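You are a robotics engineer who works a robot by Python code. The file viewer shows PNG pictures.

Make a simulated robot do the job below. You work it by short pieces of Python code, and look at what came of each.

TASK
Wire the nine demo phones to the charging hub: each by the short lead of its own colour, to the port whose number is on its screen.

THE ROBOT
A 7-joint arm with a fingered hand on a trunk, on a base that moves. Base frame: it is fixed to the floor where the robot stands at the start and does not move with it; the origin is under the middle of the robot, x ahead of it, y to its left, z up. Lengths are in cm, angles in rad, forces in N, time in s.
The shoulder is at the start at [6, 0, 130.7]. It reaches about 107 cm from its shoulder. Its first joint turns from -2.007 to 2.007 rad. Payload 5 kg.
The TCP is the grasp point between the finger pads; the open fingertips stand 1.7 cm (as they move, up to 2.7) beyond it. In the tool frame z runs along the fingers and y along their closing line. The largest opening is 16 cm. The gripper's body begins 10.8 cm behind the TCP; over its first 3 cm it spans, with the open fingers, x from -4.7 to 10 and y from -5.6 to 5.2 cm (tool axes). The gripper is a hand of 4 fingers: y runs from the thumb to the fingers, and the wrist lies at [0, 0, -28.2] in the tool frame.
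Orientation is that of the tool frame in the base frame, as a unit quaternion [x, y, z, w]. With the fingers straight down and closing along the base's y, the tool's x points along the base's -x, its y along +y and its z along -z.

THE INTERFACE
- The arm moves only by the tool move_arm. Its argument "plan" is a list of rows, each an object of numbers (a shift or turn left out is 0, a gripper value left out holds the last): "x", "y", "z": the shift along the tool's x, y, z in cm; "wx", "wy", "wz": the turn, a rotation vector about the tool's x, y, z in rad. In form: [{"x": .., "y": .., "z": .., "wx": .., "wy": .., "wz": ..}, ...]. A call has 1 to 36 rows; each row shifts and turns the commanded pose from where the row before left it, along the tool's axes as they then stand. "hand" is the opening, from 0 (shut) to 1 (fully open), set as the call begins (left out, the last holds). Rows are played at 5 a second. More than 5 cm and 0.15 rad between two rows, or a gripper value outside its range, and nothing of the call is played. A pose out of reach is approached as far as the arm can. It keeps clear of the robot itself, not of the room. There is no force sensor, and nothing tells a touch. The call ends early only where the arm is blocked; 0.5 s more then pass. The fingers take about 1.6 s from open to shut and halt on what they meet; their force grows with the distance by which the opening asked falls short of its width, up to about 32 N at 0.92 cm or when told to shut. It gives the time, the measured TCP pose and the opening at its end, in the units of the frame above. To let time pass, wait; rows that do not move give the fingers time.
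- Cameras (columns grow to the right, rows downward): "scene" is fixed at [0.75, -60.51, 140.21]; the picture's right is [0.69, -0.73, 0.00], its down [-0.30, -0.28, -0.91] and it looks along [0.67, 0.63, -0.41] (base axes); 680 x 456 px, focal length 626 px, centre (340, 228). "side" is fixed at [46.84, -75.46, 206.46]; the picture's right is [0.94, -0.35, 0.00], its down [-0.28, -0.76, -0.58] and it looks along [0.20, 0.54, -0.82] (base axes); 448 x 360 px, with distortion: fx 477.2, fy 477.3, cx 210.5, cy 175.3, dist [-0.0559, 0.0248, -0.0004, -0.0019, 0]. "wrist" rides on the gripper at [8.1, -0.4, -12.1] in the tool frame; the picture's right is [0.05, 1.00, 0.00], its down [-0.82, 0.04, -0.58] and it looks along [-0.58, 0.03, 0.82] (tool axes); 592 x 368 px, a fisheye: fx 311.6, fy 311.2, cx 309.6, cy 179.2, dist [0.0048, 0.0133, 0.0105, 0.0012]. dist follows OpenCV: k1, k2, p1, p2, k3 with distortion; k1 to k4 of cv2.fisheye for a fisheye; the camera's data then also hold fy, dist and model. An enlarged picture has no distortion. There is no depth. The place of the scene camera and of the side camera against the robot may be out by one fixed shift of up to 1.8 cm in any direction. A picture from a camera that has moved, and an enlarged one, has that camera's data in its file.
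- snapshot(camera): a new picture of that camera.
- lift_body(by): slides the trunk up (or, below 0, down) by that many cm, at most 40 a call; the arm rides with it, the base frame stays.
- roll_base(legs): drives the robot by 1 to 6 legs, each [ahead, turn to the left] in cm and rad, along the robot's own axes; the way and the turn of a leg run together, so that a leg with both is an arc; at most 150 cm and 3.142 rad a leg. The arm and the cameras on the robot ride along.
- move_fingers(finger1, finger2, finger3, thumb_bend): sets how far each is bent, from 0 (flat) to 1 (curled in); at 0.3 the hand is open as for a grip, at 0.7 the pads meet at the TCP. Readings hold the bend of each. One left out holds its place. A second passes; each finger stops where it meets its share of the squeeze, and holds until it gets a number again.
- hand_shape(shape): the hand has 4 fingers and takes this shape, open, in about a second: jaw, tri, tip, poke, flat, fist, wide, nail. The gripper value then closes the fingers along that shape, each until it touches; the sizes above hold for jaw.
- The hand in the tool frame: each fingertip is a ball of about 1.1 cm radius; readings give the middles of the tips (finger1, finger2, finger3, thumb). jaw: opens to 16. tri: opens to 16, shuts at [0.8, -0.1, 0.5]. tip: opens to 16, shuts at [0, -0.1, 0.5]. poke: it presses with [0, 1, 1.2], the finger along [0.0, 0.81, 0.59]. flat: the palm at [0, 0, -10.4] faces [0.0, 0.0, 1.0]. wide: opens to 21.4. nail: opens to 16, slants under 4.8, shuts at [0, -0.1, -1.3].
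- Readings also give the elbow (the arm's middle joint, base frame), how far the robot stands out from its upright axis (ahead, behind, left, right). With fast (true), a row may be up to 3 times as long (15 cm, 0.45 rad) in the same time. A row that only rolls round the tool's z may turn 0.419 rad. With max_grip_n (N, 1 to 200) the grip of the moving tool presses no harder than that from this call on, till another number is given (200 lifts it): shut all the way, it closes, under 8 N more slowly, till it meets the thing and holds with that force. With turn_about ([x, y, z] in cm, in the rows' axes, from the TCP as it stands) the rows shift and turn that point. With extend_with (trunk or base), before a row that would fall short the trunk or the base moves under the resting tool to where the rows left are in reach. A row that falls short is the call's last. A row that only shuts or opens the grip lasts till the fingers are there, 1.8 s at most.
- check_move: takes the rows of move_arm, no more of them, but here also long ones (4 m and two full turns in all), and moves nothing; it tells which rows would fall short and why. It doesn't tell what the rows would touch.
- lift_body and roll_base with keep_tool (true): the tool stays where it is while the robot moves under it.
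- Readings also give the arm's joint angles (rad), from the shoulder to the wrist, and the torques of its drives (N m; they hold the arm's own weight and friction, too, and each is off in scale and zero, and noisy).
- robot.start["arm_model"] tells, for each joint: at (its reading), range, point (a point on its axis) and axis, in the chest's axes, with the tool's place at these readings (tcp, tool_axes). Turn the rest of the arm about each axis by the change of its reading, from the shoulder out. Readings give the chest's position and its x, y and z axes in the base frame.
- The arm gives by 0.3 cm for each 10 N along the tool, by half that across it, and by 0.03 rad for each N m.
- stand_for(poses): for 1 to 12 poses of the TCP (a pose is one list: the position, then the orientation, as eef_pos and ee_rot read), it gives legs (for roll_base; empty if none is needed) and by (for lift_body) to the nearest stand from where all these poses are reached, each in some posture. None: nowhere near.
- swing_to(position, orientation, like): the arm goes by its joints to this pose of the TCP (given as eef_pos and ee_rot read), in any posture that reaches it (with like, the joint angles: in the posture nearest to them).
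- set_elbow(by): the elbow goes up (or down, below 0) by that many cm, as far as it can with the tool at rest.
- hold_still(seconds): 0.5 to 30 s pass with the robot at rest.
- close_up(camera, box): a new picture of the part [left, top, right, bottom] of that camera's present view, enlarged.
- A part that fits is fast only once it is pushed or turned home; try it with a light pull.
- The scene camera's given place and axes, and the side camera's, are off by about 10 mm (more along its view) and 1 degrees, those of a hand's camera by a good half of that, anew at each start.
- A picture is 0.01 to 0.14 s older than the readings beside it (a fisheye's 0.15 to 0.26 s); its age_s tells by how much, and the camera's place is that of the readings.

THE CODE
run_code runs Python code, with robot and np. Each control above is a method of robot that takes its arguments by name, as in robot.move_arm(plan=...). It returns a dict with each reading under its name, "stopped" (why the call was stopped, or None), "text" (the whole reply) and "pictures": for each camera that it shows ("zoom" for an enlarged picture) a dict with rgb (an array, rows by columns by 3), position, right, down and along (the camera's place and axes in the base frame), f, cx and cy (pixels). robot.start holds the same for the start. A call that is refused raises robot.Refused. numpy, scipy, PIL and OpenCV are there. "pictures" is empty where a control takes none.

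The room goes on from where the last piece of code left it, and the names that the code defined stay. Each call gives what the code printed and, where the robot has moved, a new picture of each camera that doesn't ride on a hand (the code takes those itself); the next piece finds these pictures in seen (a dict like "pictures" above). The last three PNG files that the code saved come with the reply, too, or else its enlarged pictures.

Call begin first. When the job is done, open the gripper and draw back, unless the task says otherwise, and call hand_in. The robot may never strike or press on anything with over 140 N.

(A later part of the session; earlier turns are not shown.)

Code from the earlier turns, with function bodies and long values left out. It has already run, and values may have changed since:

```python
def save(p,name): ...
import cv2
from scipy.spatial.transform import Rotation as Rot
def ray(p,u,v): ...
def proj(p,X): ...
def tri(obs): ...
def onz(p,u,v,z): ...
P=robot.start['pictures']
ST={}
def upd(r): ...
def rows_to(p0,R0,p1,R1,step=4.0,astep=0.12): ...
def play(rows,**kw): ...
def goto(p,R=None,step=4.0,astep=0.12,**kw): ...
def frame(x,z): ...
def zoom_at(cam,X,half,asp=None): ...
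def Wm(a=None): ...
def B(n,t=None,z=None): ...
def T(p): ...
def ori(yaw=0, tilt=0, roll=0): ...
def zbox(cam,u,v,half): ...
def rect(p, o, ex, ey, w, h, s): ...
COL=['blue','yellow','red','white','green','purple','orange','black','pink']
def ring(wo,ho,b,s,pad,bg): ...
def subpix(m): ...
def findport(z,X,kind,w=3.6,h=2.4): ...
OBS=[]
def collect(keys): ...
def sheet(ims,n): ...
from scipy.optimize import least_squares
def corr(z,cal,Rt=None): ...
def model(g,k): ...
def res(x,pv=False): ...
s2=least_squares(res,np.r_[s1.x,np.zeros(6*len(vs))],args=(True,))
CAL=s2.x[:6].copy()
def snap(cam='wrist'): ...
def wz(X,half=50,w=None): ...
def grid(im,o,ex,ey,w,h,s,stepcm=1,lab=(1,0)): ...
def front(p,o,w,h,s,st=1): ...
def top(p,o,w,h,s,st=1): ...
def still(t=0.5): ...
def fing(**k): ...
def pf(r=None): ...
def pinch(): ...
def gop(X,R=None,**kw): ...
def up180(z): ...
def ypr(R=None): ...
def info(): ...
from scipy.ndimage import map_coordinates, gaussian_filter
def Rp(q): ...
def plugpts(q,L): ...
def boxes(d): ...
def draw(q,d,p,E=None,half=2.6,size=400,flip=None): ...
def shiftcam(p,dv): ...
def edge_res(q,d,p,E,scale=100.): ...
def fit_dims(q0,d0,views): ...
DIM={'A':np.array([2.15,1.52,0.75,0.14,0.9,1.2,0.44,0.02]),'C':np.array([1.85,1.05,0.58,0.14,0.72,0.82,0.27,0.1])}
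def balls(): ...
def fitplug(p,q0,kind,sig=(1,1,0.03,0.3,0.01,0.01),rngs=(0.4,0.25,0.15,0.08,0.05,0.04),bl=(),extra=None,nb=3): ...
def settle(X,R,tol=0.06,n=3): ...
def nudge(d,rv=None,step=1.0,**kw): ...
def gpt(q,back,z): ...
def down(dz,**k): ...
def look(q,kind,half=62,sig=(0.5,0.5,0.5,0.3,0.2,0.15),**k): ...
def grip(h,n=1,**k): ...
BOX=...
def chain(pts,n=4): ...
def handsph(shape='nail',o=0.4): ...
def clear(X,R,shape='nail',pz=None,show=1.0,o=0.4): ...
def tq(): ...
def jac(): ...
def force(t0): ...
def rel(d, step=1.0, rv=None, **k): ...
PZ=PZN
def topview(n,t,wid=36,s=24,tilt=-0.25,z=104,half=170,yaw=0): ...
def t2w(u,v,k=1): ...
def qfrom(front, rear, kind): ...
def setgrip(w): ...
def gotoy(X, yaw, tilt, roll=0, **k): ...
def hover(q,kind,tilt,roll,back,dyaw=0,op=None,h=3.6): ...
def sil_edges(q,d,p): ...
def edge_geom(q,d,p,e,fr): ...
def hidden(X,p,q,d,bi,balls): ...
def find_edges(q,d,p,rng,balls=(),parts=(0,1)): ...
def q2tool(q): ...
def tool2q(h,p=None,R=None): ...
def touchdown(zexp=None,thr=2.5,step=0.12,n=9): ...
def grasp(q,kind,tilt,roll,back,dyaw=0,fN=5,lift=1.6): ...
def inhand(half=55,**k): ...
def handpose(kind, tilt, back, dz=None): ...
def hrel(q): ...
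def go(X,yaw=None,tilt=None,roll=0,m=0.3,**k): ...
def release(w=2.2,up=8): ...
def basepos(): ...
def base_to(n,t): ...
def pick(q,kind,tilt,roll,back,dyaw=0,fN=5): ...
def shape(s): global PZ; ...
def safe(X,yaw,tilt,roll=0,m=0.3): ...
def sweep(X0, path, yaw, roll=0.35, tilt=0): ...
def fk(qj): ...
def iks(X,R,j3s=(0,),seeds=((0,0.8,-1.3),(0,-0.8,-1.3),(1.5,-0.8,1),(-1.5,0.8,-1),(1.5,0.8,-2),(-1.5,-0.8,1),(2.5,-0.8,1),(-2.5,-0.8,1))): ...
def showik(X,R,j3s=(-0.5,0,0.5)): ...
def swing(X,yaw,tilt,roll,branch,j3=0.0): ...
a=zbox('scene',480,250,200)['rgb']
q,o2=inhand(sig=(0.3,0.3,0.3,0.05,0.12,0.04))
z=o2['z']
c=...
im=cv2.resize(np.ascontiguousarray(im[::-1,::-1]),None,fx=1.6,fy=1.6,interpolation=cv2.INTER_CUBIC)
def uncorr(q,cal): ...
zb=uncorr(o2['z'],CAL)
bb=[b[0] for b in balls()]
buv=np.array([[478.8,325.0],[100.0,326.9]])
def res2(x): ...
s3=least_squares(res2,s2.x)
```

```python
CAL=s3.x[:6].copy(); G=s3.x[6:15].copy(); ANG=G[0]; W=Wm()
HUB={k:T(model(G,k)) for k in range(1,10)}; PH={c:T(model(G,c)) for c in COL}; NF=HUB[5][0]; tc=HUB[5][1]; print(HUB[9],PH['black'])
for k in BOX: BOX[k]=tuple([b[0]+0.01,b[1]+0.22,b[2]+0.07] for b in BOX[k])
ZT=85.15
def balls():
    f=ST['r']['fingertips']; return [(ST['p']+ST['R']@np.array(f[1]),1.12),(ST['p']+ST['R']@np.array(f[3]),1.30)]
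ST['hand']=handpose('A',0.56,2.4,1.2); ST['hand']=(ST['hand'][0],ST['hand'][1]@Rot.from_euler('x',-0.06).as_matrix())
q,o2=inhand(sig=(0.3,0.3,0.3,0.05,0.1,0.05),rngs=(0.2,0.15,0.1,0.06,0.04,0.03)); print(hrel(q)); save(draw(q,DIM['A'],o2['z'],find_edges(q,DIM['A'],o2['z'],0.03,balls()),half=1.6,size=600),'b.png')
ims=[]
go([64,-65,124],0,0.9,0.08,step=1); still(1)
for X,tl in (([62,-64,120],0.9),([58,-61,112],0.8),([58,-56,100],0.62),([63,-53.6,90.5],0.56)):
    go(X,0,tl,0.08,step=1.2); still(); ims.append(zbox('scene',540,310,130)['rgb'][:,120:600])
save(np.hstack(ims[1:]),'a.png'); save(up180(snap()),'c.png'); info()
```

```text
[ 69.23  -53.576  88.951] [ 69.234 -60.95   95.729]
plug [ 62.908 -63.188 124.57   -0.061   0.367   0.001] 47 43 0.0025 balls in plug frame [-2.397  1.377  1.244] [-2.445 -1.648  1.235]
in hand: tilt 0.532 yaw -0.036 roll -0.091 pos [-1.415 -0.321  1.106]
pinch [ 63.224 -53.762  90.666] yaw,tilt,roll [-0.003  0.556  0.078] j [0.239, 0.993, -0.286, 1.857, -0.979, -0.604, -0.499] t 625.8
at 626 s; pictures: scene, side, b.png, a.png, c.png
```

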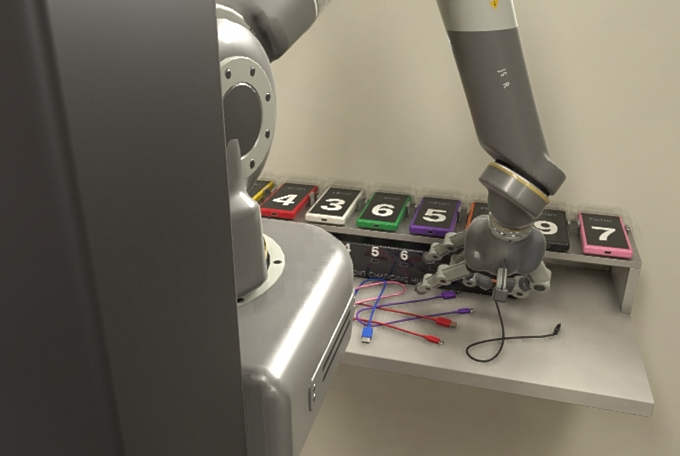

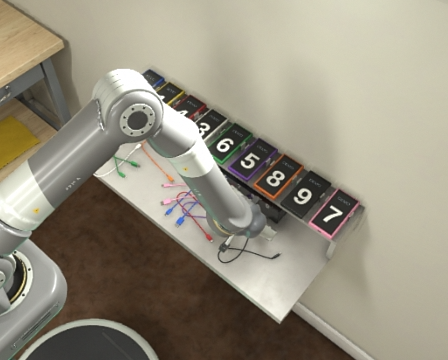

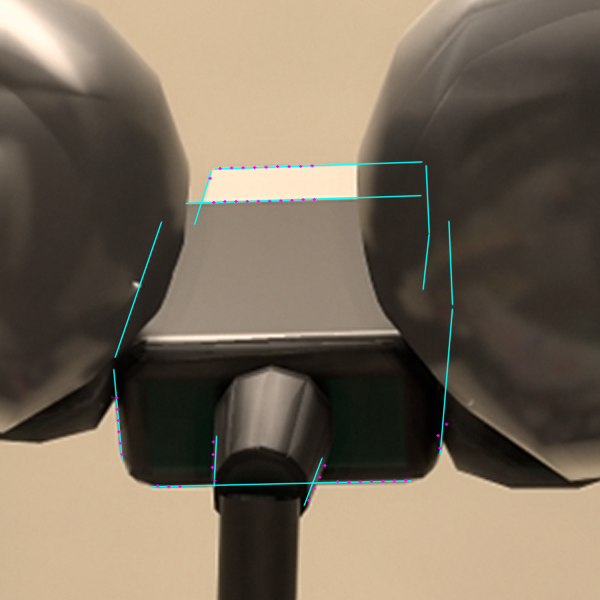

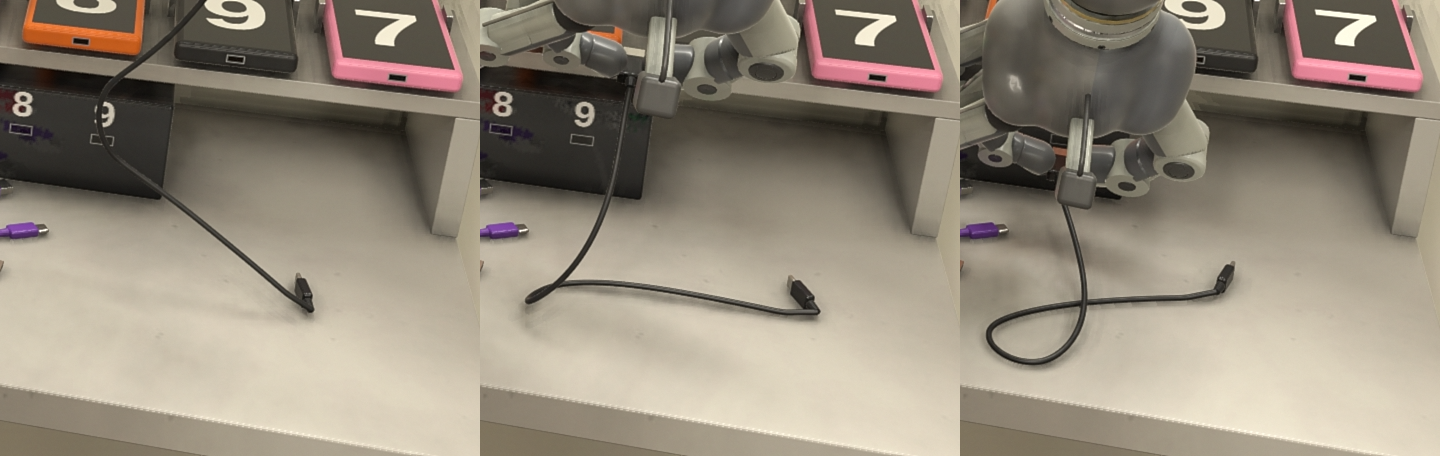

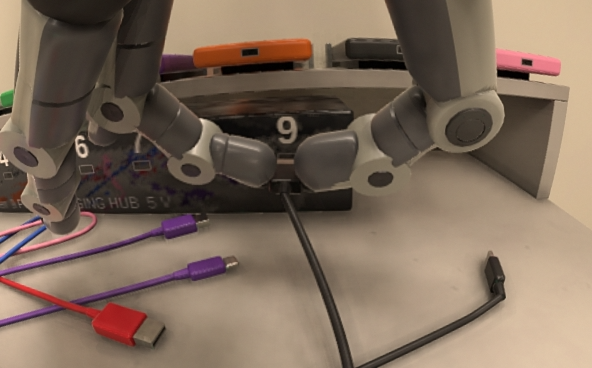

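```python
USED=set()
def allports(): return [(k,HUB[k],'A') for k in HUB]+[(c,PH[c],'C') for c in COL]
def handballs():
    S=handsph('nail',0.1); s=np.array([x for k in('f2','th','f1','f3') for x in S[k]]); return ST['p']+s[:,:3]@ST['R'].T,s[:,3]
def visible(X,cam,m=0.5):
    c,r=handballs(); v=B(X)-cam; L=np.linalg.norm(v); u=v/L; s=(c-cam)@u
    return not np.any((np.linalg.norm(cam+np.outer(s,u)-c,axis=1)<r+m)&(s<L)&(s>0))
def applyd(p,d,pt):
    D=Rot.from_rotvec(d[3:]).as_matrix(); q=dict(p); q['position']=pt+d[:3]+D@(p['position']-pt)
    for k in('right','down','along'): q[k]=D@p[k]
    return q
def reg(target,nmax=4,verbose=False):
    w=snap(); cands=[]
    for k,X,kind in allports():
        if k in USED: continue
        u,v=proj(w,B(X))[0]
        if not(30<u<562 and 25<v<343) or not visible(X,w['position'],0.45): continue
        cands.append((np.linalg.norm(X-target),k,X,kind))
    cands.sort(key=lambda x:x[0]); obs=[]
    for _,k,X,kind in cands[:nmax+3]:
        z=wz(X,w=w); Y,s_,im=findport(z,X,kind,w=2.6,h=1.8)
        if s_>0.8: obs.append((z,X,proj(z,B(Y))[0],k,Y-X))
        if len(obs)>=nmax: break
    pt=ST['p']
    def f(d):
        return np.concatenate([(proj(applyd(z,d,pt),B(X))[0]-uv)/z['f']*np.linalg.norm(B(X)-z['position'])/0.008 for z,X,uv,k,_ in obs]+[d[:3]/0.15,d[3:]/0.004])
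    s=least_squares(f,np.zeros(6)); d=s.x; cov=np.linalg.inv(s.jac.T@s.jac)
    ST['d']=d; ST['pt']=pt+d[:3]; ST['Rtrue']=Rot.from_rotvec(d[3:]).as_matrix()@ST['R']
    if verbose: print('reg',[o[3] for o in obs],'d',T(d[:3]),T(d[3:])*100,'rms',np.sqrt(np.mean(s.fun[:-6]**2))*0.008,'sd',np.sqrt(np.diag(cov))[:3])
    ST['nobs']=len(obs); return d
def tipq(true=True):
    q=tool2q(ST['hand'],ST['pt'],ST['Rtrue']) if true else tool2q(ST['hand']); d=DIM[ST['kind']]
    return q[:3]+Rp(q)@np.array([d[4],0,0]),q[3:]
fing(finger1=0,finger3=0); still(2); pf()
q,o2=inhand(sig=(0.1,0.1,0.1,0.03,0.05,0.03),rngs=(0.08,0.06,0.04,0.03),nb=0); print(hrel(q))
reg(HUB[9],verbose=True); print(tipq(),tipq(False))
for d in ([0,0.1,0],[0,0.1,0],[0,0.1,0],[0,-0.1,0],[0,-0.1,0],[0,-0.1,0],[0,0,-0.1],[0,0,-0.1],[0,0,-0.1],[0,0,0.1],[0,0,0.1],[0.2,0,0],[0.2,0,0]):
    rel(d); still(); reg(HUB[9],nmax=3); print(d,tipq()[0],tipq(False)[0])
```

```text
fingers 12.76 [0.04, 0.73, 0.07, 0.58] [[3.0, 12.02, -1.21], [0.05, 1.27, -1.21], [-2.97, 11.94, -1.1], [0.04, -1.84, -1.34]]
plug [ 65.659 -53.854  89.306  -0.057  -0.02    0.04 ] 37 36 0.0065 balls in plug frame [-2.552  1.38   1.277] [-2.443 -1.731  1.277]
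in hand: tilt 0.572 yaw -0.055 roll -0.037 pos [-1.364 -0.294  1.156]
reg ['orange', 7, 6, 'pink'] d [ 0.011  0.02  -0.054] [ 0.221 -0.184  0.149] rms 0.00559024411597588 sd [0.011 0.009 0.019]
(array([ 66.57 , -53.88 ,  89.238]), array([-0.055, -0.018,  0.042])) (array([ 66.557, -53.905,  89.288]), array([-0.057, -0.02 ,  0.04 ]))
[0, 0.1, 0] [ 66.499 -53.87   89.111] [ 66.469 -53.857  89.258]
[0, 0.1, 0] [ 66.711 -53.756  89.127] [ 66.623 -53.804  89.188]
[0, 0.1, 0] [ 66.768 -53.683  89.061] [ 66.723 -53.744  89.178]
[0, -0.1, 0] [ 66.645 -53.558  89.148] [ 66.57  -53.628  89.138]
[0, -0.1, 0] [ 66.648 -53.576  89.15 ] [ 66.579 -53.632  89.138]
[0, -0.1, 0] [ 66.747 -53.763  89.064] [ 66.702 -53.721  89.148]
[0, 0, -0.1] [ 66.692 -53.95   89.21 ] [ 66.588 -53.933  89.198]
[0, 0, -0.1] [ 66.773 -53.83   88.994] [ 66.643 -53.872  88.958]
[0, 0, -0.1] [ 66.633 -54.09   88.842] [ 66.56  -53.963  88.918]
[0, 0, 0.1] [ 66.763 -53.859  88.907] [ 66.701 -53.891  88.948]
[0, 0, 0.1] [ 66.63  -53.802  88.997] [ 66.548 -53.775  89.058]
[0.2, 0, 0] [ 66.734 -53.806  88.952] [ 66.696 -53.922  88.988]
[0.2, 0, 0] [ 66.989 -53.819  89.052] [ 66.943 -53.885  89.108]
at 642 s; pictures: scene, side, 983_zoom.png, 984_zoom.png, 985_zoom.png
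```

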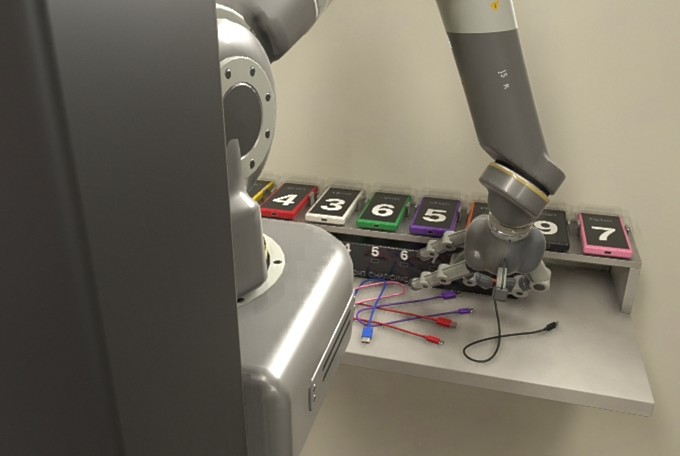

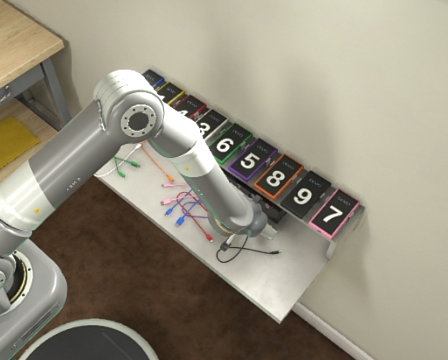

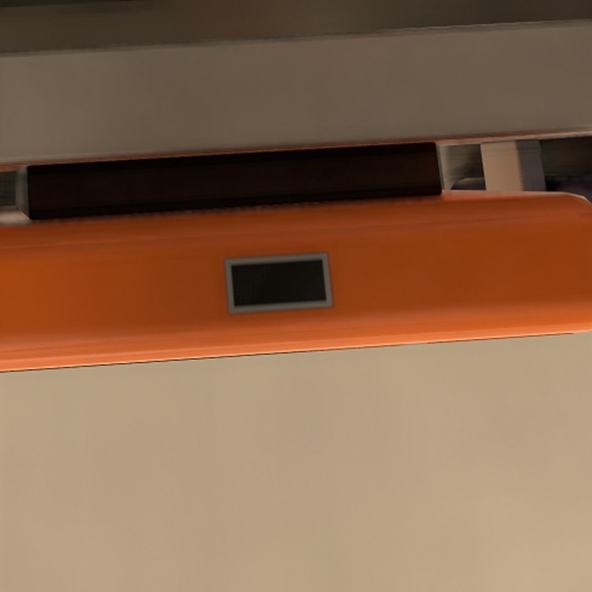

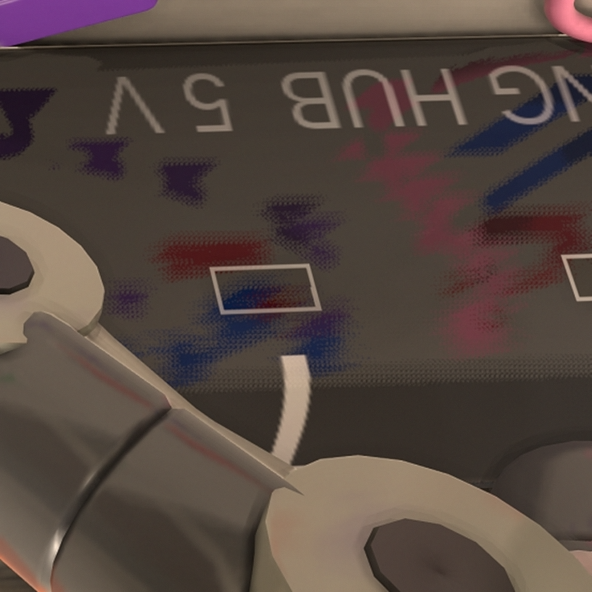

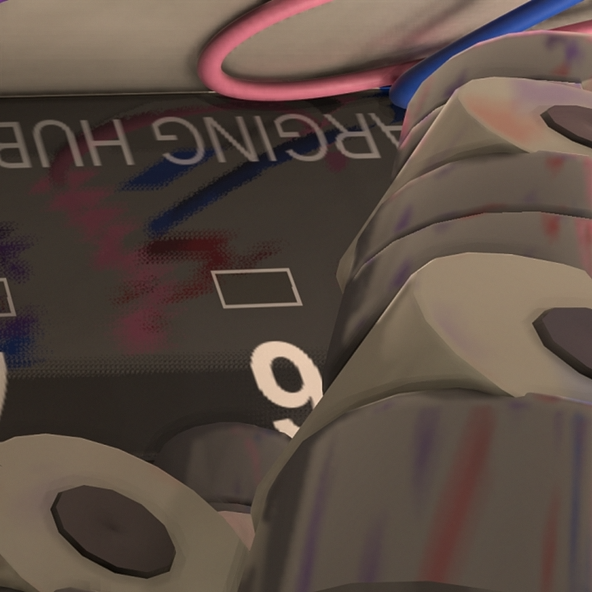

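```python
def aim(port,gap,ang=(0,0,0),true=True):
    # tool pose (true) that puts the plug's tip at gap before the port with the plug angles ang
    d=DIM[ST['kind']]; q=np.r_[0,0,0,ang]; Rq=W@Rp(q); tip=B(port-np.array([gap,0,0])); org=tip-Rq[:,0]*d[4]
    R=Rq@ST['hand'][1].T; return org-R@ST['hand'][0],R
def moveto_true(p,R,gain=1.0,step=1.0,rot=True):
    D=R@ST['Rtrue'].T if rot else np.eye(3); R1=D@ST['R']
    if not rot: R=ST['Rtrue']
    return play(rows_to(ST['p'],ST['R'],ST['p']+(p-ST['pt'])*gain,R1,step,0.06))
def portview(port,q=None,half=55,size=600,hw=2.2):
    z=wz(port+[-0.8,0,0],half); zt=applyd(z,ST['d'],ST['p']); q=tool2q(ST['hand'],ST['pt'],ST['Rtrue']); kind=ST['kind']
    im=zt['rgb'].copy(); w_,h_=(1.31,0.56) if kind=='A' else (0.95,0.34)
    c=proj(zt,np.array([B(port+[0,a*w_/2,b*h_/2]) for a,b in((1,1),(1,-1),(-1,-1),(-1,1))]))-0.5
    cv2.polylines(im,[np.round(c*16).astype(np.int32)],True,(255,60,60),1,cv2.LINE_AA,4)
    return draw(q,DIM[kind],dict(zt,rgb=im),None,half=hw,size=size)
still(1); pf()
q,o2=inhand(sig=(0.1,0.1,0.1,0.03,0.05,0.03),rngs=(0.08,0.06,0.04,0.03),nb=0); print(hrel(q))
reg(HUB[9],verbose=True)
p,R=aim(HUB[9],0.5); print(ypr(R),clear(T(p+R@PZ),R,o=0.1))
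moveto_true(p,R); still(); reg(HUB[9],verbose=True); print(tipq())
save(portview(HUB[9]),'a.png'); save(up180(snap()),'b.png')
```

```text
fingers 12.76 [0.04, 0.73, 0.07, 0.58] [[3.0, 12.02, -1.21], [0.05, 1.27, -1.21], [-2.97, 11.94, -1.1], [0.04, -1.84, -1.34]]
plug [ 66.042 -53.775  89.194  -0.034  -0.022   0.063] 39 37 0.0021 balls in plug frame [-2.516  1.404  1.173] [-2.479 -1.708  1.243]
in hand: tilt 0.575 yaw -0.032 roll -0.015 pos [-1.395 -0.23   1.101]
reg ['orange', 7, 6, 'pink'] d [ 0.053  0.06  -0.066] [ 0.269 -0.087  0.326] rms 0.0041733984927532644 sd [0.012 0.009 0.018]
[0.032 0.576 0.015] [('f3', 'hub', 0.7)]
reg ['orange', 7, 'pink'] d [ 0.013 -0.033 -0.123] [ 0.136 -0.251  0.208] rms 0.007828278663473675 sd [0.011 0.011 0.012]
(array([ 68.727, -53.801,  89.018]), array([-0.001, -0.001, -0.   ]))
at 646 s; pictures: scene, side, a.png, b.png
```

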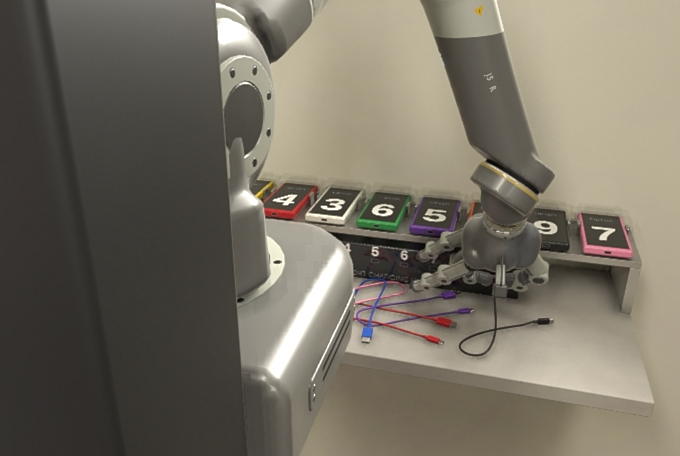

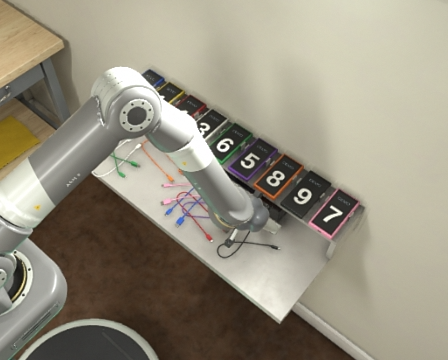

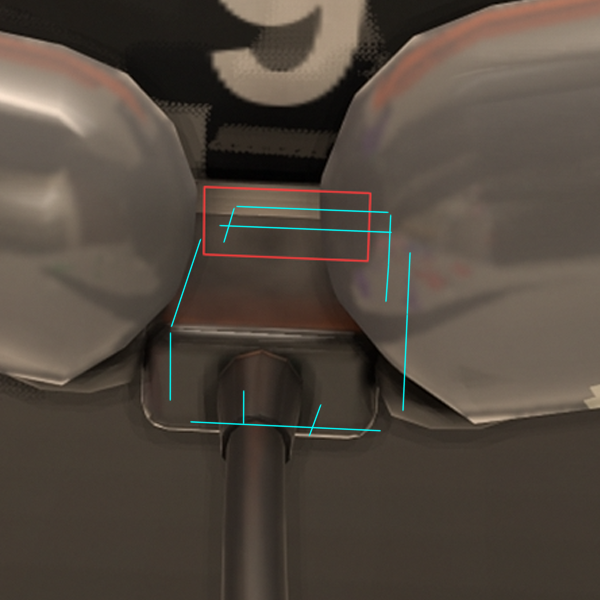

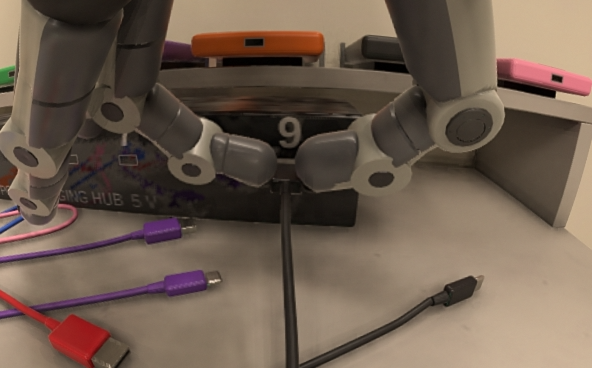

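```python
def coarse(p,q,kind,bl,rng=0.4,pitches=(0,)):
    d=DIM[kind]
    if 'sm' not in p: p['sm']=gaussian_filter(np.sqrt(p['rgb'].astype(np.float32)+4)*14,(0.9,0.9,0))
    gy,gx=np.gradient(p['sm'],axis=(0,1)); scale=p['f']/np.linalg.norm(B(q[:3])-p['position']); best=(-1,q)
    Rg=int(rng*scale); sh=np.arange(-Rg,Rg+1,1); H,Wd=gx.shape[:2]
    for dp in pitches:
        q1=q.copy(); q1[4]+=dp; q1[:3]+=(Rp(q)-Rp(q1))@np.array([-1.6,0,0]); S=np.zeros((len(sh),len(sh))); N=0
        for e in sil_edges(q1,d,p):
            X,uv,nr,tg=edge_geom(q1,d,p,e,np.array([0.,1.])); n=int(np.clip(np.linalg.norm(uv[1]-uv[0])/5,0,24))
            if n<2: continue
            X,uv,nr,tg=edge_geom(q1,d,p,e,(np.arange(n)+.5)/n); ok=~hidden(X,p,q1,d,e[0],bl)
            if ok.sum()<1: continue
            acc=0
            for (u,v),nn in zip(uv[ok],nr[ok]):
                iy=np.clip(int(v)+sh,0,H-1); ix=np.clip(int(u)+sh,0,Wd-1)
                g=gx[np.ix_(iy,ix)]*nn[0]+gy[np.ix_(iy,ix)]*nn[1]; gt=-gx[np.ix_(iy,ix)]*nn[1]+gy[np.ix_(iy,ix)]*nn[0]
                m=np.maximum(np.linalg.norm(g,axis=2)-np.linalg.norm(gt,axis=2),0); acc=acc+np.minimum(m,5)
            S+=acc/np.sqrt(ok.sum()); N+=np.sqrt(ok.sum())
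        S=gaussian_filter(S/max(N,1),1.2)*np.exp(-0.5*(sh[:,None]**2+sh[None,:]**2)/(2*Rg)**2)*np.exp(-0.5*(dp/0.4)**2); iy,ix=np.unravel_index(S.argmax(),S.shape)
        if S.max()>best[0]:
            q1[:3]+=T(p['right']*sh[ix]+p['down']*sh[iy])/scale; best=(S.max(),q1)
    return best[1]
def inhand(half=55,rng=0.3,sig=(0.2,0.2,0.2,0.04,0.08,0.05),pitches=(-0.08,-0.04,0,0.04,0.08),quiet=False):
    q=tool2q(ST['hand']); kind=ST['kind']; z=wz(q[:3]-0.7*Rp(q)[:,0],half); bl=balls()
    q=coarse(z,q,kind,bl,rng,pitches)
    q2,o=fitplug(z,q,kind,sig=sig,bl=bl,rngs=(0.07,0.05,0.04,0.03),nb=0); o['z']=z; ST['hand']=q2tool(q2); ST['o']=o
    b=[Rp(q2).T@(T(b[0])-q2[:3]) for b in bl]
    if not quiet: print(hrel(q2),'fit',o['n'],o['good'],round(o['med'],4),'balls',b[0].round(2),b[1].round(2))
    return q2,o
def portview(port,size=600,hw=2.0):
    o=ST['o']; zt=applyd(o['z'],ST['d'],ST['p']); q=tool2q(ST['hand'],ST['pt'],ST['Rtrue']); kind=ST['kind']
    im=zt['rgb'].copy(); w_,h_=(1.31,0.56) if kind=='A' else (0.95,0.34)
    c=proj(zt,np.array([B(port+[0,a*w_/2,b*h_/2]) for a,b in((1,1),(1,-1),(-1,-1),(-1,1))]))-0.5
    cv2.polylines(im,[np.round(c*16).astype(np.int32)],True,(255,60,60),1,cv2.LINE_AA,4)
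    return draw(q,DIM[kind],dict(zt,rgb=im),find_edges(q,DIM[kind],zt,0.03,balls()),half=hw,size=size)
pf(); q,o=inhand(); print(tipq()); save(portview(HUB[9]),'a.png')
```

```text
fingers 12.76 [0.04, 0.73, 0.07, 0.58] [[3.0, 12.02, -1.21], [0.05, 1.27, -1.21], [-2.97, 11.94, -1.1], [0.04, -1.84, -1.34]]
in hand: tilt 0.478 yaw 0.019 roll 0.007 pos [-1.448  0.049  0.995] fit 49 39 0.0057 balls [-2.32  1.27  1.26] [-2.43 -1.83  1.4 ]
(array([ 68.7  , -53.481,  89.228]), array([0.049, 0.097, 0.02 ]))
at 646 s; pictures: a.png
```

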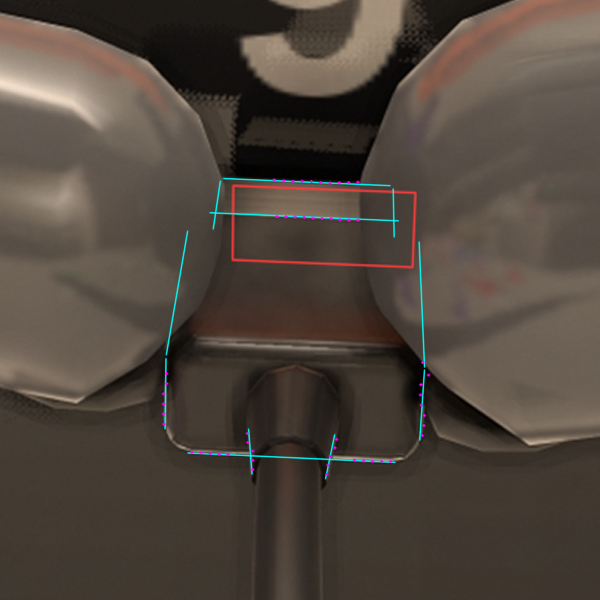

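```python
ims=[]
for i in range(3):
    still(3); pf(); q,o=inhand(); ims.append(o['im'])
rel([-0.5,0,0]); still(); pf(); q,o=inhand(); ims.append(o['im'])
save(np.hstack(ims),'a.png')
```

```text
fingers 12.76 [0.04, 0.73, 0.07, 0.58] [[3.0, 12.02, -1.21], [0.05, 1.27, -1.21], [-2.97, 11.94, -1.1], [0.04, -1.84, -1.34]]
in hand: tilt 0.474 yaw 0.031 roll 0.015 pos [-1.473  0.095  1.04 ] fit 52 48 0.0049 balls [-2.34  1.27  1.29] [-2.49 -1.84  1.46]
fingers 12.76 [0.04, 0.73, 0.07, 0.58] [[3.0, 12.02, -1.21], [0.05, 1.27, -1.21], [-2.97, 11.94, -1.1], [0.04, -1.84, -1.34]]
in hand: tilt 0.473 yaw 0.035 roll 0.017 pos [-1.486  0.105  1.057] fit 51 45 0.0038 balls [-2.36  1.27  1.3 ] [-2.52 -1.83  1.47]
fingers 12.76 [0.04, 0.73, 0.07, 0.58] [[3.0, 12.02, -1.21], [0.05, 1.27, -1.21], [-2.97, 11.94, -1.1], [0.04, -1.84, -1.34]]
in hand: tilt 0.474 yaw 0.034 roll 0.017 pos [-1.483  0.102  1.052] fit 50 44 0.0045 balls [-2.35  1.27  1.29] [-2.51 -1.83  1.46]
fingers 12.76 [0.04, 0.73, 0.07, 0.58] [[3.0, 12.02, -1.21], [0.05, 1.27, -1.21], [-2.97, 11.94, -1.1], [0.04, -1.84, -1.34]]
in hand: tilt 0.479 yaw 0.024 roll 0.012 pos [-1.566 -0.068  0.866] fit 51 45 0.0019 balls [-2.36  1.41  1.08] [-2.48 -1.7   1.24]
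at 656 s; pictures: scene, side, a.png
```

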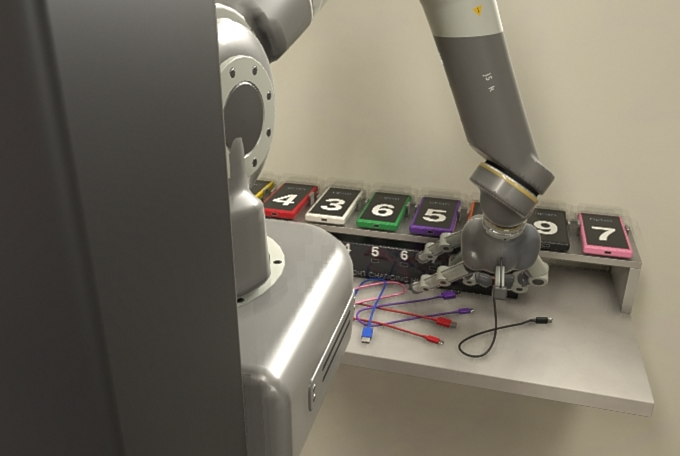

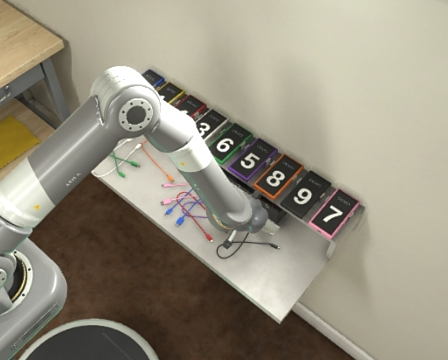

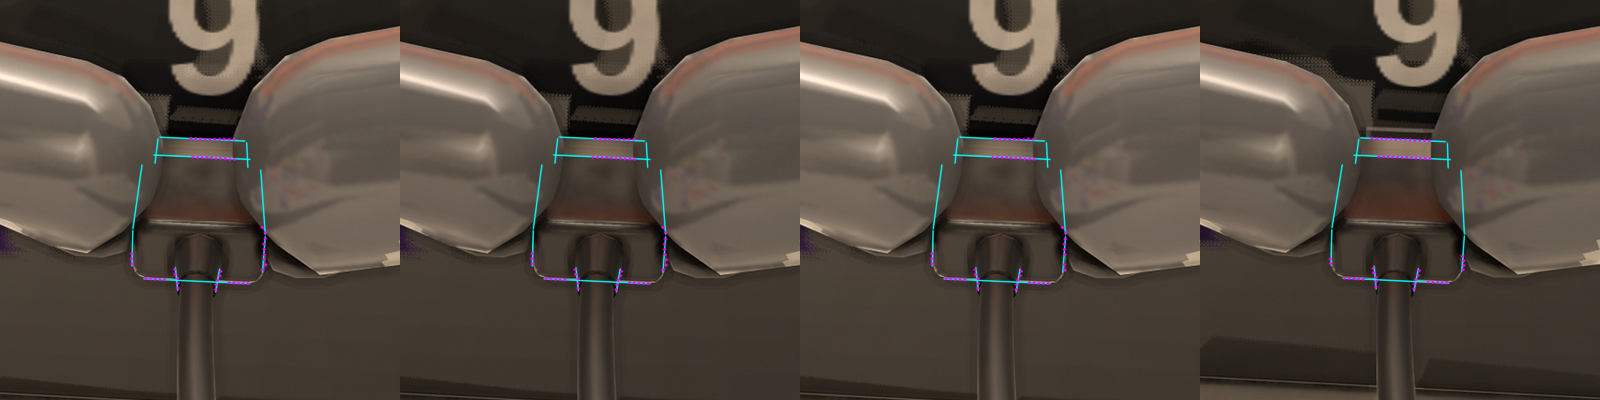

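```python
def camchk():
    w=robot.snapshot(camera='wrist'); p=w['pictures']['wrist']; return ST['R'].T@(p['position']-ST['p']), np.array(w.get('eef_pos',[0,0,0]))-ST['p']
print(camchk())
def meas(port,nmax=3,**k):
    q,o=inhand(quiet=True,**k); reg(port,nmax=nmax); tp,a=tipq(); e=tp-port
    print('tip-port',e,'ang',a,'| hand',ST['hand'][0],'fit',o['n'],o['good'],round(o['med'],4),'nobs',ST['nobs']); return e,a
e,a=meas(HUB[9])
p,R=aim(HUB[9],1.0); print(ypr(R)); moveto_true(p,R); still(); e,a=meas(HUB[9]); print(camchk())
ims=[portview(HUB[9],400)]
rel([0.15,-e[1],-e[2]]); still(); t0=tq(); e,a=meas(HUB[9])
for i in range(3):
    rel([0.2,-0.5*e[1],-0.5*e[2]]); still(); print(force(t0)); e,a=meas(HUB[9]); ims.append(portview(HUB[9],400))
save(np.hstack(ims),'a.png')
```

```text
(array([  7.893,  -0.491, -12.112]), array([-83.01,  16.12, -89.07]))
tip-port [-1.127  0.115  0.303] ang [0.047 0.089 0.025] | hand [-1.52  -0.088  0.808] fit 51 48 0.003 nobs 2
[-0.018  0.483 -0.011]
tip-port [-1.057  0.056  0.034] ang [ 0.006 -0.     0.004] | hand [-1.388 -0.178  0.782] fit 54 54 0.0043 nobs 2
(array([  7.959,  -0.579, -12.116]), array([-83.12,  15.94, -89.12]))
tip-port [-0.946 -0.006  0.018] ang [ 0.007 -0.     0.005] | hand [-1.386 -0.061  0.836] fit 54 52 0.0039 nobs 2
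[ 0.739 -0.037 -1.677]
tip-port [-0.645  0.064 -0.025] ang [0.014 0.008 0.007] | hand [-1.365 -0.073  0.85 ] fit 56 51 0.0035 nobs 2
[-1.786  0.576 -0.669]
tip-port [-0.476  0.034 -0.007] ang [ 0.015  0.009 -0.014] | hand [-1.422 -0.117  1.016] fit 57 50 0.0039 nobs 3
[-4.297  1.378 -0.005]
tip-port [-0.234 -0.02  -0.038] ang [ 0.02   0.017 -0.014] | hand [-1.347 -0.128  1.086] fit 61 58 0.0041 nobs 3
at 661 s; pictures: scene, side, a.png
```

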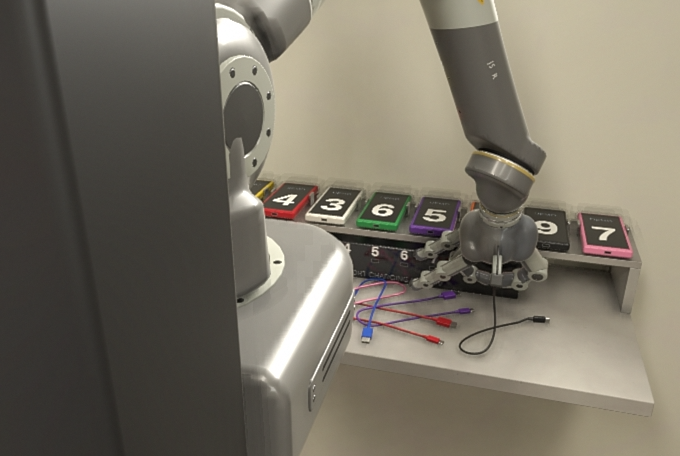

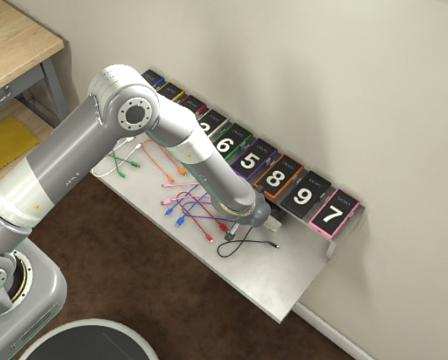

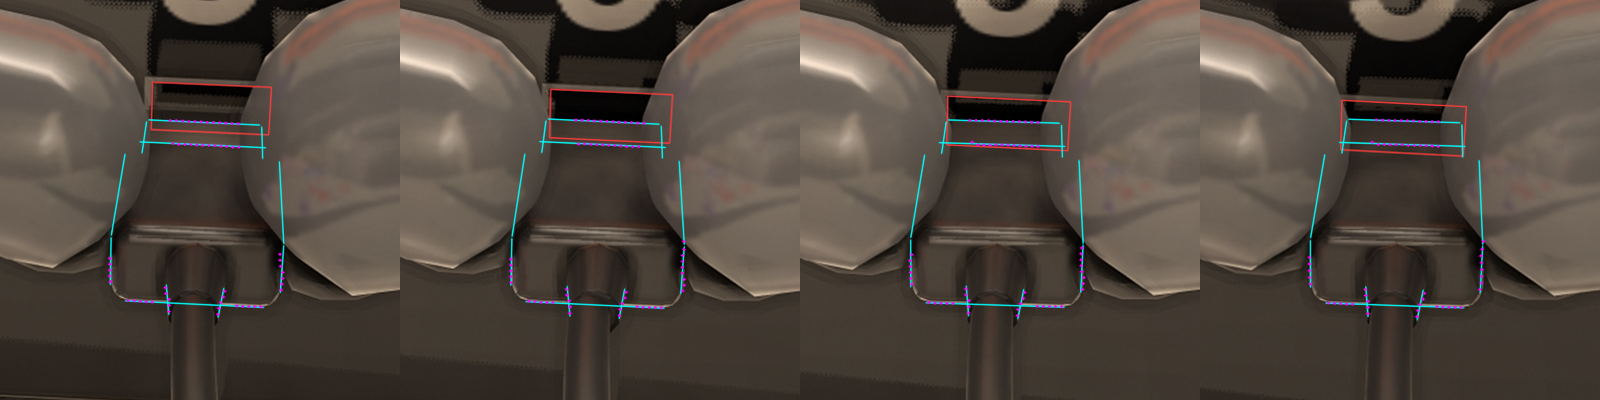

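```python
rel([-0.9,0,0]); still()
ms=np.array([o['z']['Rt'].T@(o['z']['position']-o['z']['pt']) for o in OBS]); ms=np.unique(ms.round(3),axis=0); print(ms.mean(0),ms.std(0),len(ms))
print(zb['Rt'].T@(zb['position']-zb['pt']))
S=[]
for i in range(6):
    r=robot.snapshot(camera='wrist'); p=r['pictures']['wrist']; C=np.stack([p['right'],p['down'],p['along']],1)
    S.append((ST['R'].T@(p['position']-ST['p']),ST['R'].T@C)); print(S[-1][0],Rot.from_matrix(S[-1][1]).as_rotvec(),p['position'],ST['p'])
    if i%2: rel([-0.1,0,0]); 
    still()
print(r.keys(),r['text'])
p=P['wrist']; C=np.stack([p['right'],p['down'],p['along']],1); R0=Rot.from_quat(robot.start['ee_rot']).as_matrix(); print(R0.T@(p['position']-robot.start['eef_pos']),Rot.from_matrix(R0.T@C).as_rotvec())
save(np.zeros((8,8,3),np.uint8),'a.png')
```

```text
[  8.022  -0.445 -12.078] [0.102 0.112 0.055] 13
[  8.027  -0.634 -11.947]
[  7.953  -0.606 -12.115] [-0.489 -0.467  1.467] [ 71.94 -22.3   96.  ] [ 83.02 -16.04  89.04]
[  7.966  -0.602 -12.11 ] [-0.489 -0.467  1.467] [ 71.94 -22.31  95.99] [ 83.03 -16.05  89.04]
[  8.099  -0.42  -12.048] [-0.489 -0.467  1.467] [ 71.73 -22.26  95.93] [ 82.98 -16.12  89.1 ]
[  8.099  -0.42  -12.048] [-0.489 -0.467  1.467] [ 71.73 -22.26  95.93] [ 82.98 -16.12  89.1 ]
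[  7.967  -0.387 -12.114] [-0.489 -0.467  1.467] [ 71.62 -22.23  96.02] [ 82.81 -16.16  89.07]
[  7.967  -0.387 -12.114] [-0.489 -0.467  1.467] [ 71.62 -22.22  96.01] [ 82.81 -16.15  89.06]
dict_keys(['stopped', 'text', 'taken', 'pictures']) taken
[  8.049  -0.286 -12.08 ] [-0.489 -0.466  1.465]
at 667 s; pictures: scene, side, a.png
```

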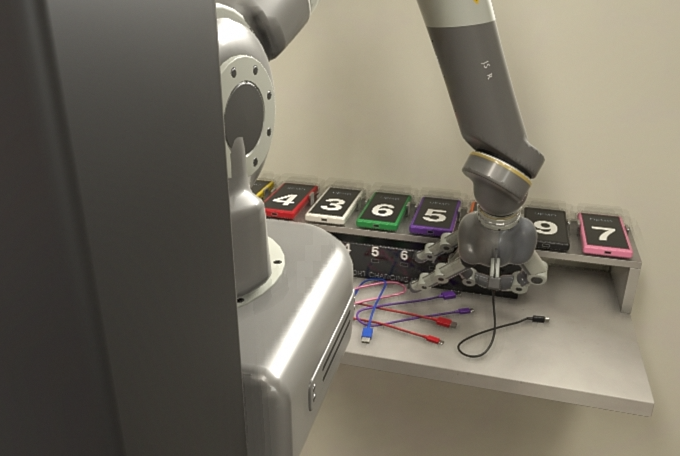

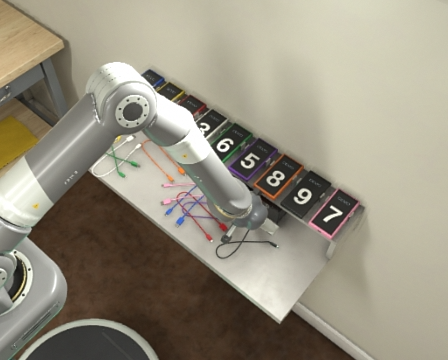

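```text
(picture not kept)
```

```python
MP=np.array([8.05,-0.42,-12.09]); MR=Rot.from_matrix(np.array([s[1] for s in S])).mean().as_matrix()
sh=zb['position']-zb['Rt']@MP-zb['pt']; bb2=[b+sh for b in bb]
def res2(x):
    q=corr(zb,x[:6]); return np.r_[res(x,True),((proj(q,np.array(bb2))-buv)/120).mean(0)*0.01/0.03]
s3=least_squares(res2,s2.x); print(s3.x[:15],s3.cost,s2.cost)
old=HUB[5].copy(); CAL=s3.x[:6].copy(); G=s3.x[6:15].copy(); ANG=G[0]; W=Wm()
HUB={k:T(model(G,k)) for k in range(1,10)}; PH={c:T(model(G,c)) for c in COL}; NF=HUB[5][0]; tc=HUB[5][1]; dd=HUB[5]-old; print(dd)
for k in BOX: BOX[k]=tuple(list(np.array(b)+dd) for b in BOX[k])
ZT=85.1
def snap(cam='wrist'):
    p=robot.snapshot(camera=cam)['pictures'][cam]
    if cam=='wrist':
        C=np.stack([p['right'],p['down'],p['along']],1); ST['R']=Rot.from_matrix(C@MR.T).as_matrix(); ST['p']=p['position']-ST['R']@MP
        p['Rt']=ST['R'].copy(); p['pt']=ST['p'].copy(); p=corr(p,CAL)
    return p
def inhand(half=55,rng=0.3,sig=(0.2,0.2,0.2,0.04,0.08,0.05),pitches=(-0.08,-0.04,0,0.04,0.08),quiet=False):
    w=snap(); q=tool2q(ST['hand']); kind=ST['kind']; z=wz(q[:3]-0.7*Rp(q)[:,0],half,w); bl=balls()
    q=coarse(z,q,kind,bl,rng,pitches)
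    q2,o=fitplug(z,q,kind,sig=sig,bl=bl,rngs=(0.07,0.05,0.04,0.03),nb=0); o['z']=z; ST['hand']=q2tool(q2); ST['o']=o
    b=[Rp(q2).T@(T(b[0])-q2[:3]) for b in bl]
    if not quiet: print(hrel(q2),'fit',o['n'],o['good'],round(o['med'],4),'balls',b[0].round(2),b[1].round(2))
    return q2,o
still(); inhand()
for d in ([0,0,0],[0,0.1,0],[0,0.1,0],[0,-0.1,0],[0,-0.1,0],[0,0,-0.1],[0,0,-0.1],[0,0,0.1],[0,0,0.1]):
    rel(d); still(); print(d,end=' '); e,a=meas(HUB[9])
save(portview(HUB[9],400),'a.png')
```

```text
[  0.767  -0.294   0.435  -0.011  -0.001  -0.012   0.494  69.224 -32.946  88.884   5.194  69.225 -32.946  95.66    9.387] 0.0030522834565313117 0.002975512857062565
[-0.006 -0.149 -0.067]
in hand: tilt 0.472 yaw 0.022 roll -0.003 pos [-1.4   -0.175  1.009] fit 56 51 0.0039 balls [-2.24  1.53  1.26] [-2.4  -1.56  1.48]
[0, 0, 0] tip-port [-1.303 -0.092  0.013] ang [ 0.003  0.018 -0.015] | hand [-1.413 -0.179  1.031] fit 56 52 0.0034 nobs 1
[0, 0.1, 0] tip-port [-1.433  0.095 -0.021] ang [-0.     0.012 -0.018] | hand [-1.38  -0.18   0.997] fit 55 53 0.0018 nobs 1
[0, 0.1, 0] tip-port [-1.484  0.147  0.027] ang [-0.004  0.009 -0.019] | hand [-1.325 -0.201  0.93 ] fit 58 52 0.0032 nobs 1
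[0, -0.1, 0] tip-port [-1.478  0.036 -0.044] ang [ 0.001  0.012 -0.018] | hand [-1.376 -0.185  0.989] fit 57 53 0.0025 nobs 1
[0, -0.1, 0] tip-port [-1.372 -0.092 -0.09 ] ang [-0.001  0.015 -0.018] | hand [-1.39  -0.187  1.006] fit 57 52 0.002 nobs 1
[0, 0, -0.1] tip-port [-1.483 -0.007 -0.207] ang [-0.001  0.013 -0.017] | hand [-1.38  -0.191  0.995] fit 56 52 0.0023 nobs 1
[0, 0, -0.1] tip-port [-1.548 -0.023 -0.185] ang [-0.007  0.01  -0.021] | hand [-1.341 -0.211  0.947] fit 57 55 0.0033 nobs 1
[0, 0, 0.1] tip-port [-1.56  -0.07  -0.119] ang [-0.009  0.009 -0.025] | hand [-1.32  -0.219  0.92 ] fit 59 56 0.0039 nobs 1
[0, 0, 0.1] tip-port [-1.439  0.001 -0.017] ang [-0.008  0.012 -0.021] | hand [-1.35  -0.203  0.957] fit 57 51 0.0032 nobs 1
at 677 s; pictures: scene, side, a.png
```

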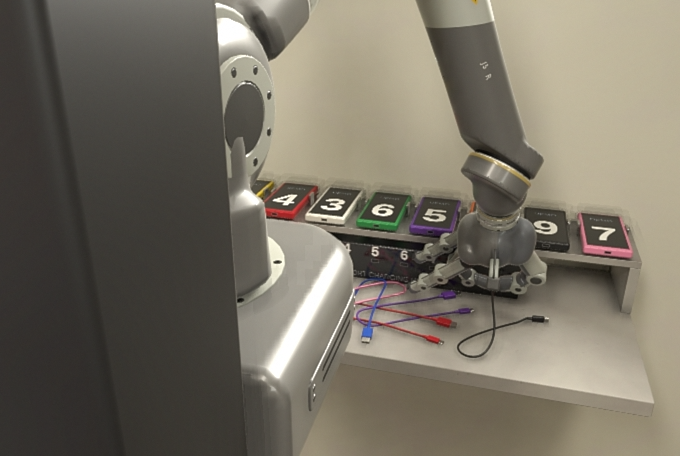

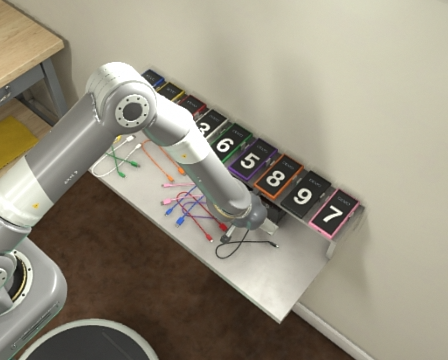

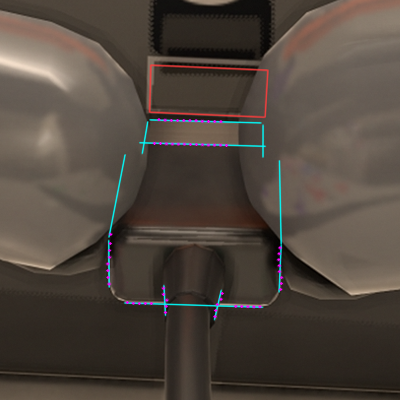

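```python
w=snap(); ims=[]
for k,X,kind in allports():
    u,v=proj(w,B(X))[0]
    if not(30<u<562 and 25<v<343): continue
    vis=visible(X,w['position'],0.45); z=wz(X,w=w); Y,s_,im=findport(z,X,kind,w=2.6,h=1.8); print(k,vis,round(s_,2),Y-X); ims.append(im)
save(sheet(ims,5),'a.png')
DG={}
for k in HUB:
    best=None
    for o in OBS:
        if o['k']!=k: continue
        z=corr(o['z'],CAL); Y,s_,_=findport(z,HUB[k],'A'); c=Y+[0,0,1.85]; uv=proj(z,np.array([B(c+[0,a,b]) for a in(-1,1) for b in(-1.05,1.05)]))
        if uv.min()<0 or uv.max()>592: continue
        v=(B(Y)-z['position']); dist=np.linalg.norm(v); sc2=T(v)[0]/dist**2
        if best is None or sc2>best[0]: best=(sc2,rect(z,c,[0,-1,0],[0,0,-1],2.0,2.1,60))
    DG[k]=best[1]
save(np.hstack([DG[k] for k in HUB]),'b.png')
```

```text
6 True 0.45 [ 0.    -0.084  0.138]
7 False 0.89 [ 0.    -0.065  0.134]
8 False 0.14 [ 0.     0.268 -0.429]
9 False 0.49 [ 0.    -0.049  0.129]
purple False 0.31 [ 0.    -0.221  0.645]
orange True 0.72 [ 0.    -0.059  0.112]
black False 0.31 [ 0.     0.575 -0.645]
pink True 0.87 [ 0.    -0.041  0.106]
at 677 s; pictures: a.png, b.png
```

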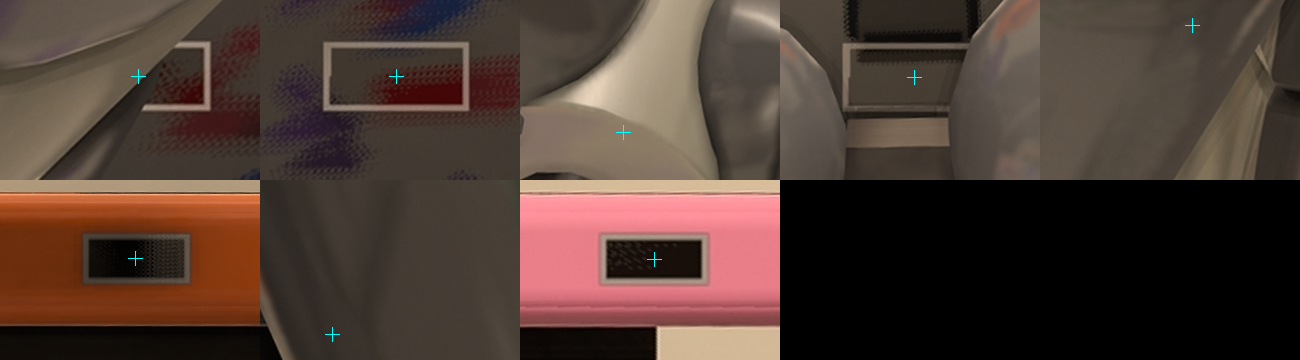

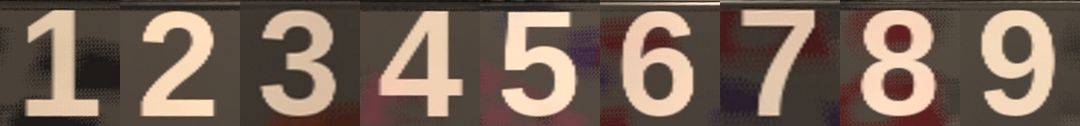

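```python
def dfeat(im): return cv2.GaussianBlur(im.astype(np.float32).min(2),(0,0),0.8)
def finddigit(z,k):
    c=HUB[k]+[0,0,1.85]; s=60; w_,h_=3.0,3.1; g=dfeat(rect(z,c,[0,-1,0],[0,0,-1],w_,h_,s)); tp=dfeat(DG[k]); best=None
    for r0,r1,bonus in((5,124,0.03),(5,75,0),(55,124,0)):
        x,y,v=subpix(cv2.matchTemplate(g,tp[r0:r1],cv2.TM_CCOEFF_NORMED))
        if best is None or v+bonus>best[0]: best=(v+bonus,x+tp.shape[1]/2,y-r0+tp.shape[0]/2)
    v,x,y=best; return c+[0,-(x/s-w_/2),-(y/s-h_/2)],v
def reg(target,nmax=4,verbose=False):
    w=snap(); cands=[]
    for k,X,kind in allports()+[(('d',k),HUB[k]+[0,0,1.85],'D') for k in HUB]:
        if k in USED: continue
        u,v=proj(w,B(X))[0]
        if not(30<u<562 and 25<v<343) or not visible(X,w['position'],-0.15): continue
        cands.append((np.linalg.norm(X-target),k,X,kind))
    cands.sort(key=lambda x:x[0]); obs=[]
    for _,k,X,kind in cands[:nmax+5]:
        z=wz(X,w=w)
        if kind=='D': Y,s_=finddigit(z,k[1]); ok=s_>0.9
        else: Y,s_,im=findport(z,X,kind,w=2.6,h=1.8); ok=s_>0.68
        if ok and np.linalg.norm(Y-X)<0.5: obs.append((z,X,proj(z,B(Y))[0],k,Y-X))
        if len(obs)>=nmax: break
    pt=ST['p']
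    def f(d):
        return np.concatenate([(proj(applyd(z,d,pt),B(X))[0]-uv)/z['f']*np.linalg.norm(B(X)-z['position'])/0.008 for z,X,uv,k,_ in obs]+[d[:3]/0.12,d[3:]/0.003])
    s=least_squares(f,np.zeros(6),loss='soft_l1',f_scale=2); d=s.x
    ST['d']=d; ST['pt']=pt+d[:3]; ST['Rtrue']=Rot.from_rotvec(d[3:]).as_matrix()@ST['R']; ST['rms']=np.sqrt(np.mean(s.fun[:-6]**2))*0.008 if obs else 9
    if verbose: print('reg',[o[3] for o in obs],'d',T(d[:3]),T(d[3:])*100,'rms',ST['rms'])
    ST['nobs']=len(obs); return d
def meas(port,nmax=4,**k):
    q,o=inhand(quiet=True,**k); reg(port,nmax=nmax); tp,a=tipq(); e=tp-port
    print('tip',e.round(2),'ang',a.round(2),'| hand',ST['hand'][0].round(2),'fit %d/%d'%(o['good'],o['n']),'reg %d %.3f'%(ST['nobs'],ST['rms'])); return e,a
reg(HUB[9],verbose=True); e,a=meas(HUB[9])
p,R=aim(HUB[9],0.7,ang=(0.06,0.03,0.04)); print(ypr(R),clear(T(p+R@PZ),R,o=0.1)); moveto_true(p,R); still(); e,a=meas(HUB[9])
rel([0.15,-e[1],-e[2]]); still(); t0=tq(); e,a=meas(HUB[9]); ims=[]
for i in range(4):
    rel([0.2,-0.6*e[1],-0.6*e[2]]); still(); f=force(t0); print(f); e,a=meas(HUB[9]); ims.append(portview(HUB[9],400))
    if f[0]<-4: break
save(np.hstack(ims),'a.png')
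```

```text
reg [('d', 9), 'orange', 7, 'pink'] d [-0.019  0.052 -0.115] [-0.059  0.001  0.02 ] rms 0.00353514630487119
tip [-1.44  0.05 -0.06] ang [-0.    0.01 -0.02] | hand [-1.38 -0.19  0.99] fit 52/56 reg 4 0.004
[0.044 0.505 0.048] [('f3', 'hub', 0.82)]
tip [-0.68 -0.05 -0.05] ang [0.07 0.03 0.04] | hand [-1.38 -0.19  0.99] fit 51/56 reg 4 0.004
tip [-0.52 -0.02  0.07] ang [0.07 0.03 0.04] | hand [-1.38 -0.19  0.99] fit 52/56 reg 4 0.004
[ 0.904  0.081 -1.099]
tip [-0.33  0.03 -0.04] ang [0.07 0.02 0.04] | hand [-1.37 -0.18  0.98] fit 52/56 reg 4 0.003
[ 0.615  0.081 -0.496]
tip [-0.23 -0.05  0.06] ang [0.07 0.02 0.04] | hand [-1.34 -0.19  0.93] fit 52/58 reg 4 0.020
[-0.58  -0.133 -0.738]
tip [-0.26 -0.06  0.13] ang [0.06 0.02 0.03] | hand [-1.19 -0.22  0.77] fit 52/58 reg 4 0.016
[-0.411 -0.177 -1.131]
tip [-0.13 -0.02  0.07] ang [0.04 0.07 0.03] | hand [-1.16 -0.23  0.75] fit 55/60 reg 4 0.017
at 683 s; pictures: scene, side, a.png
```

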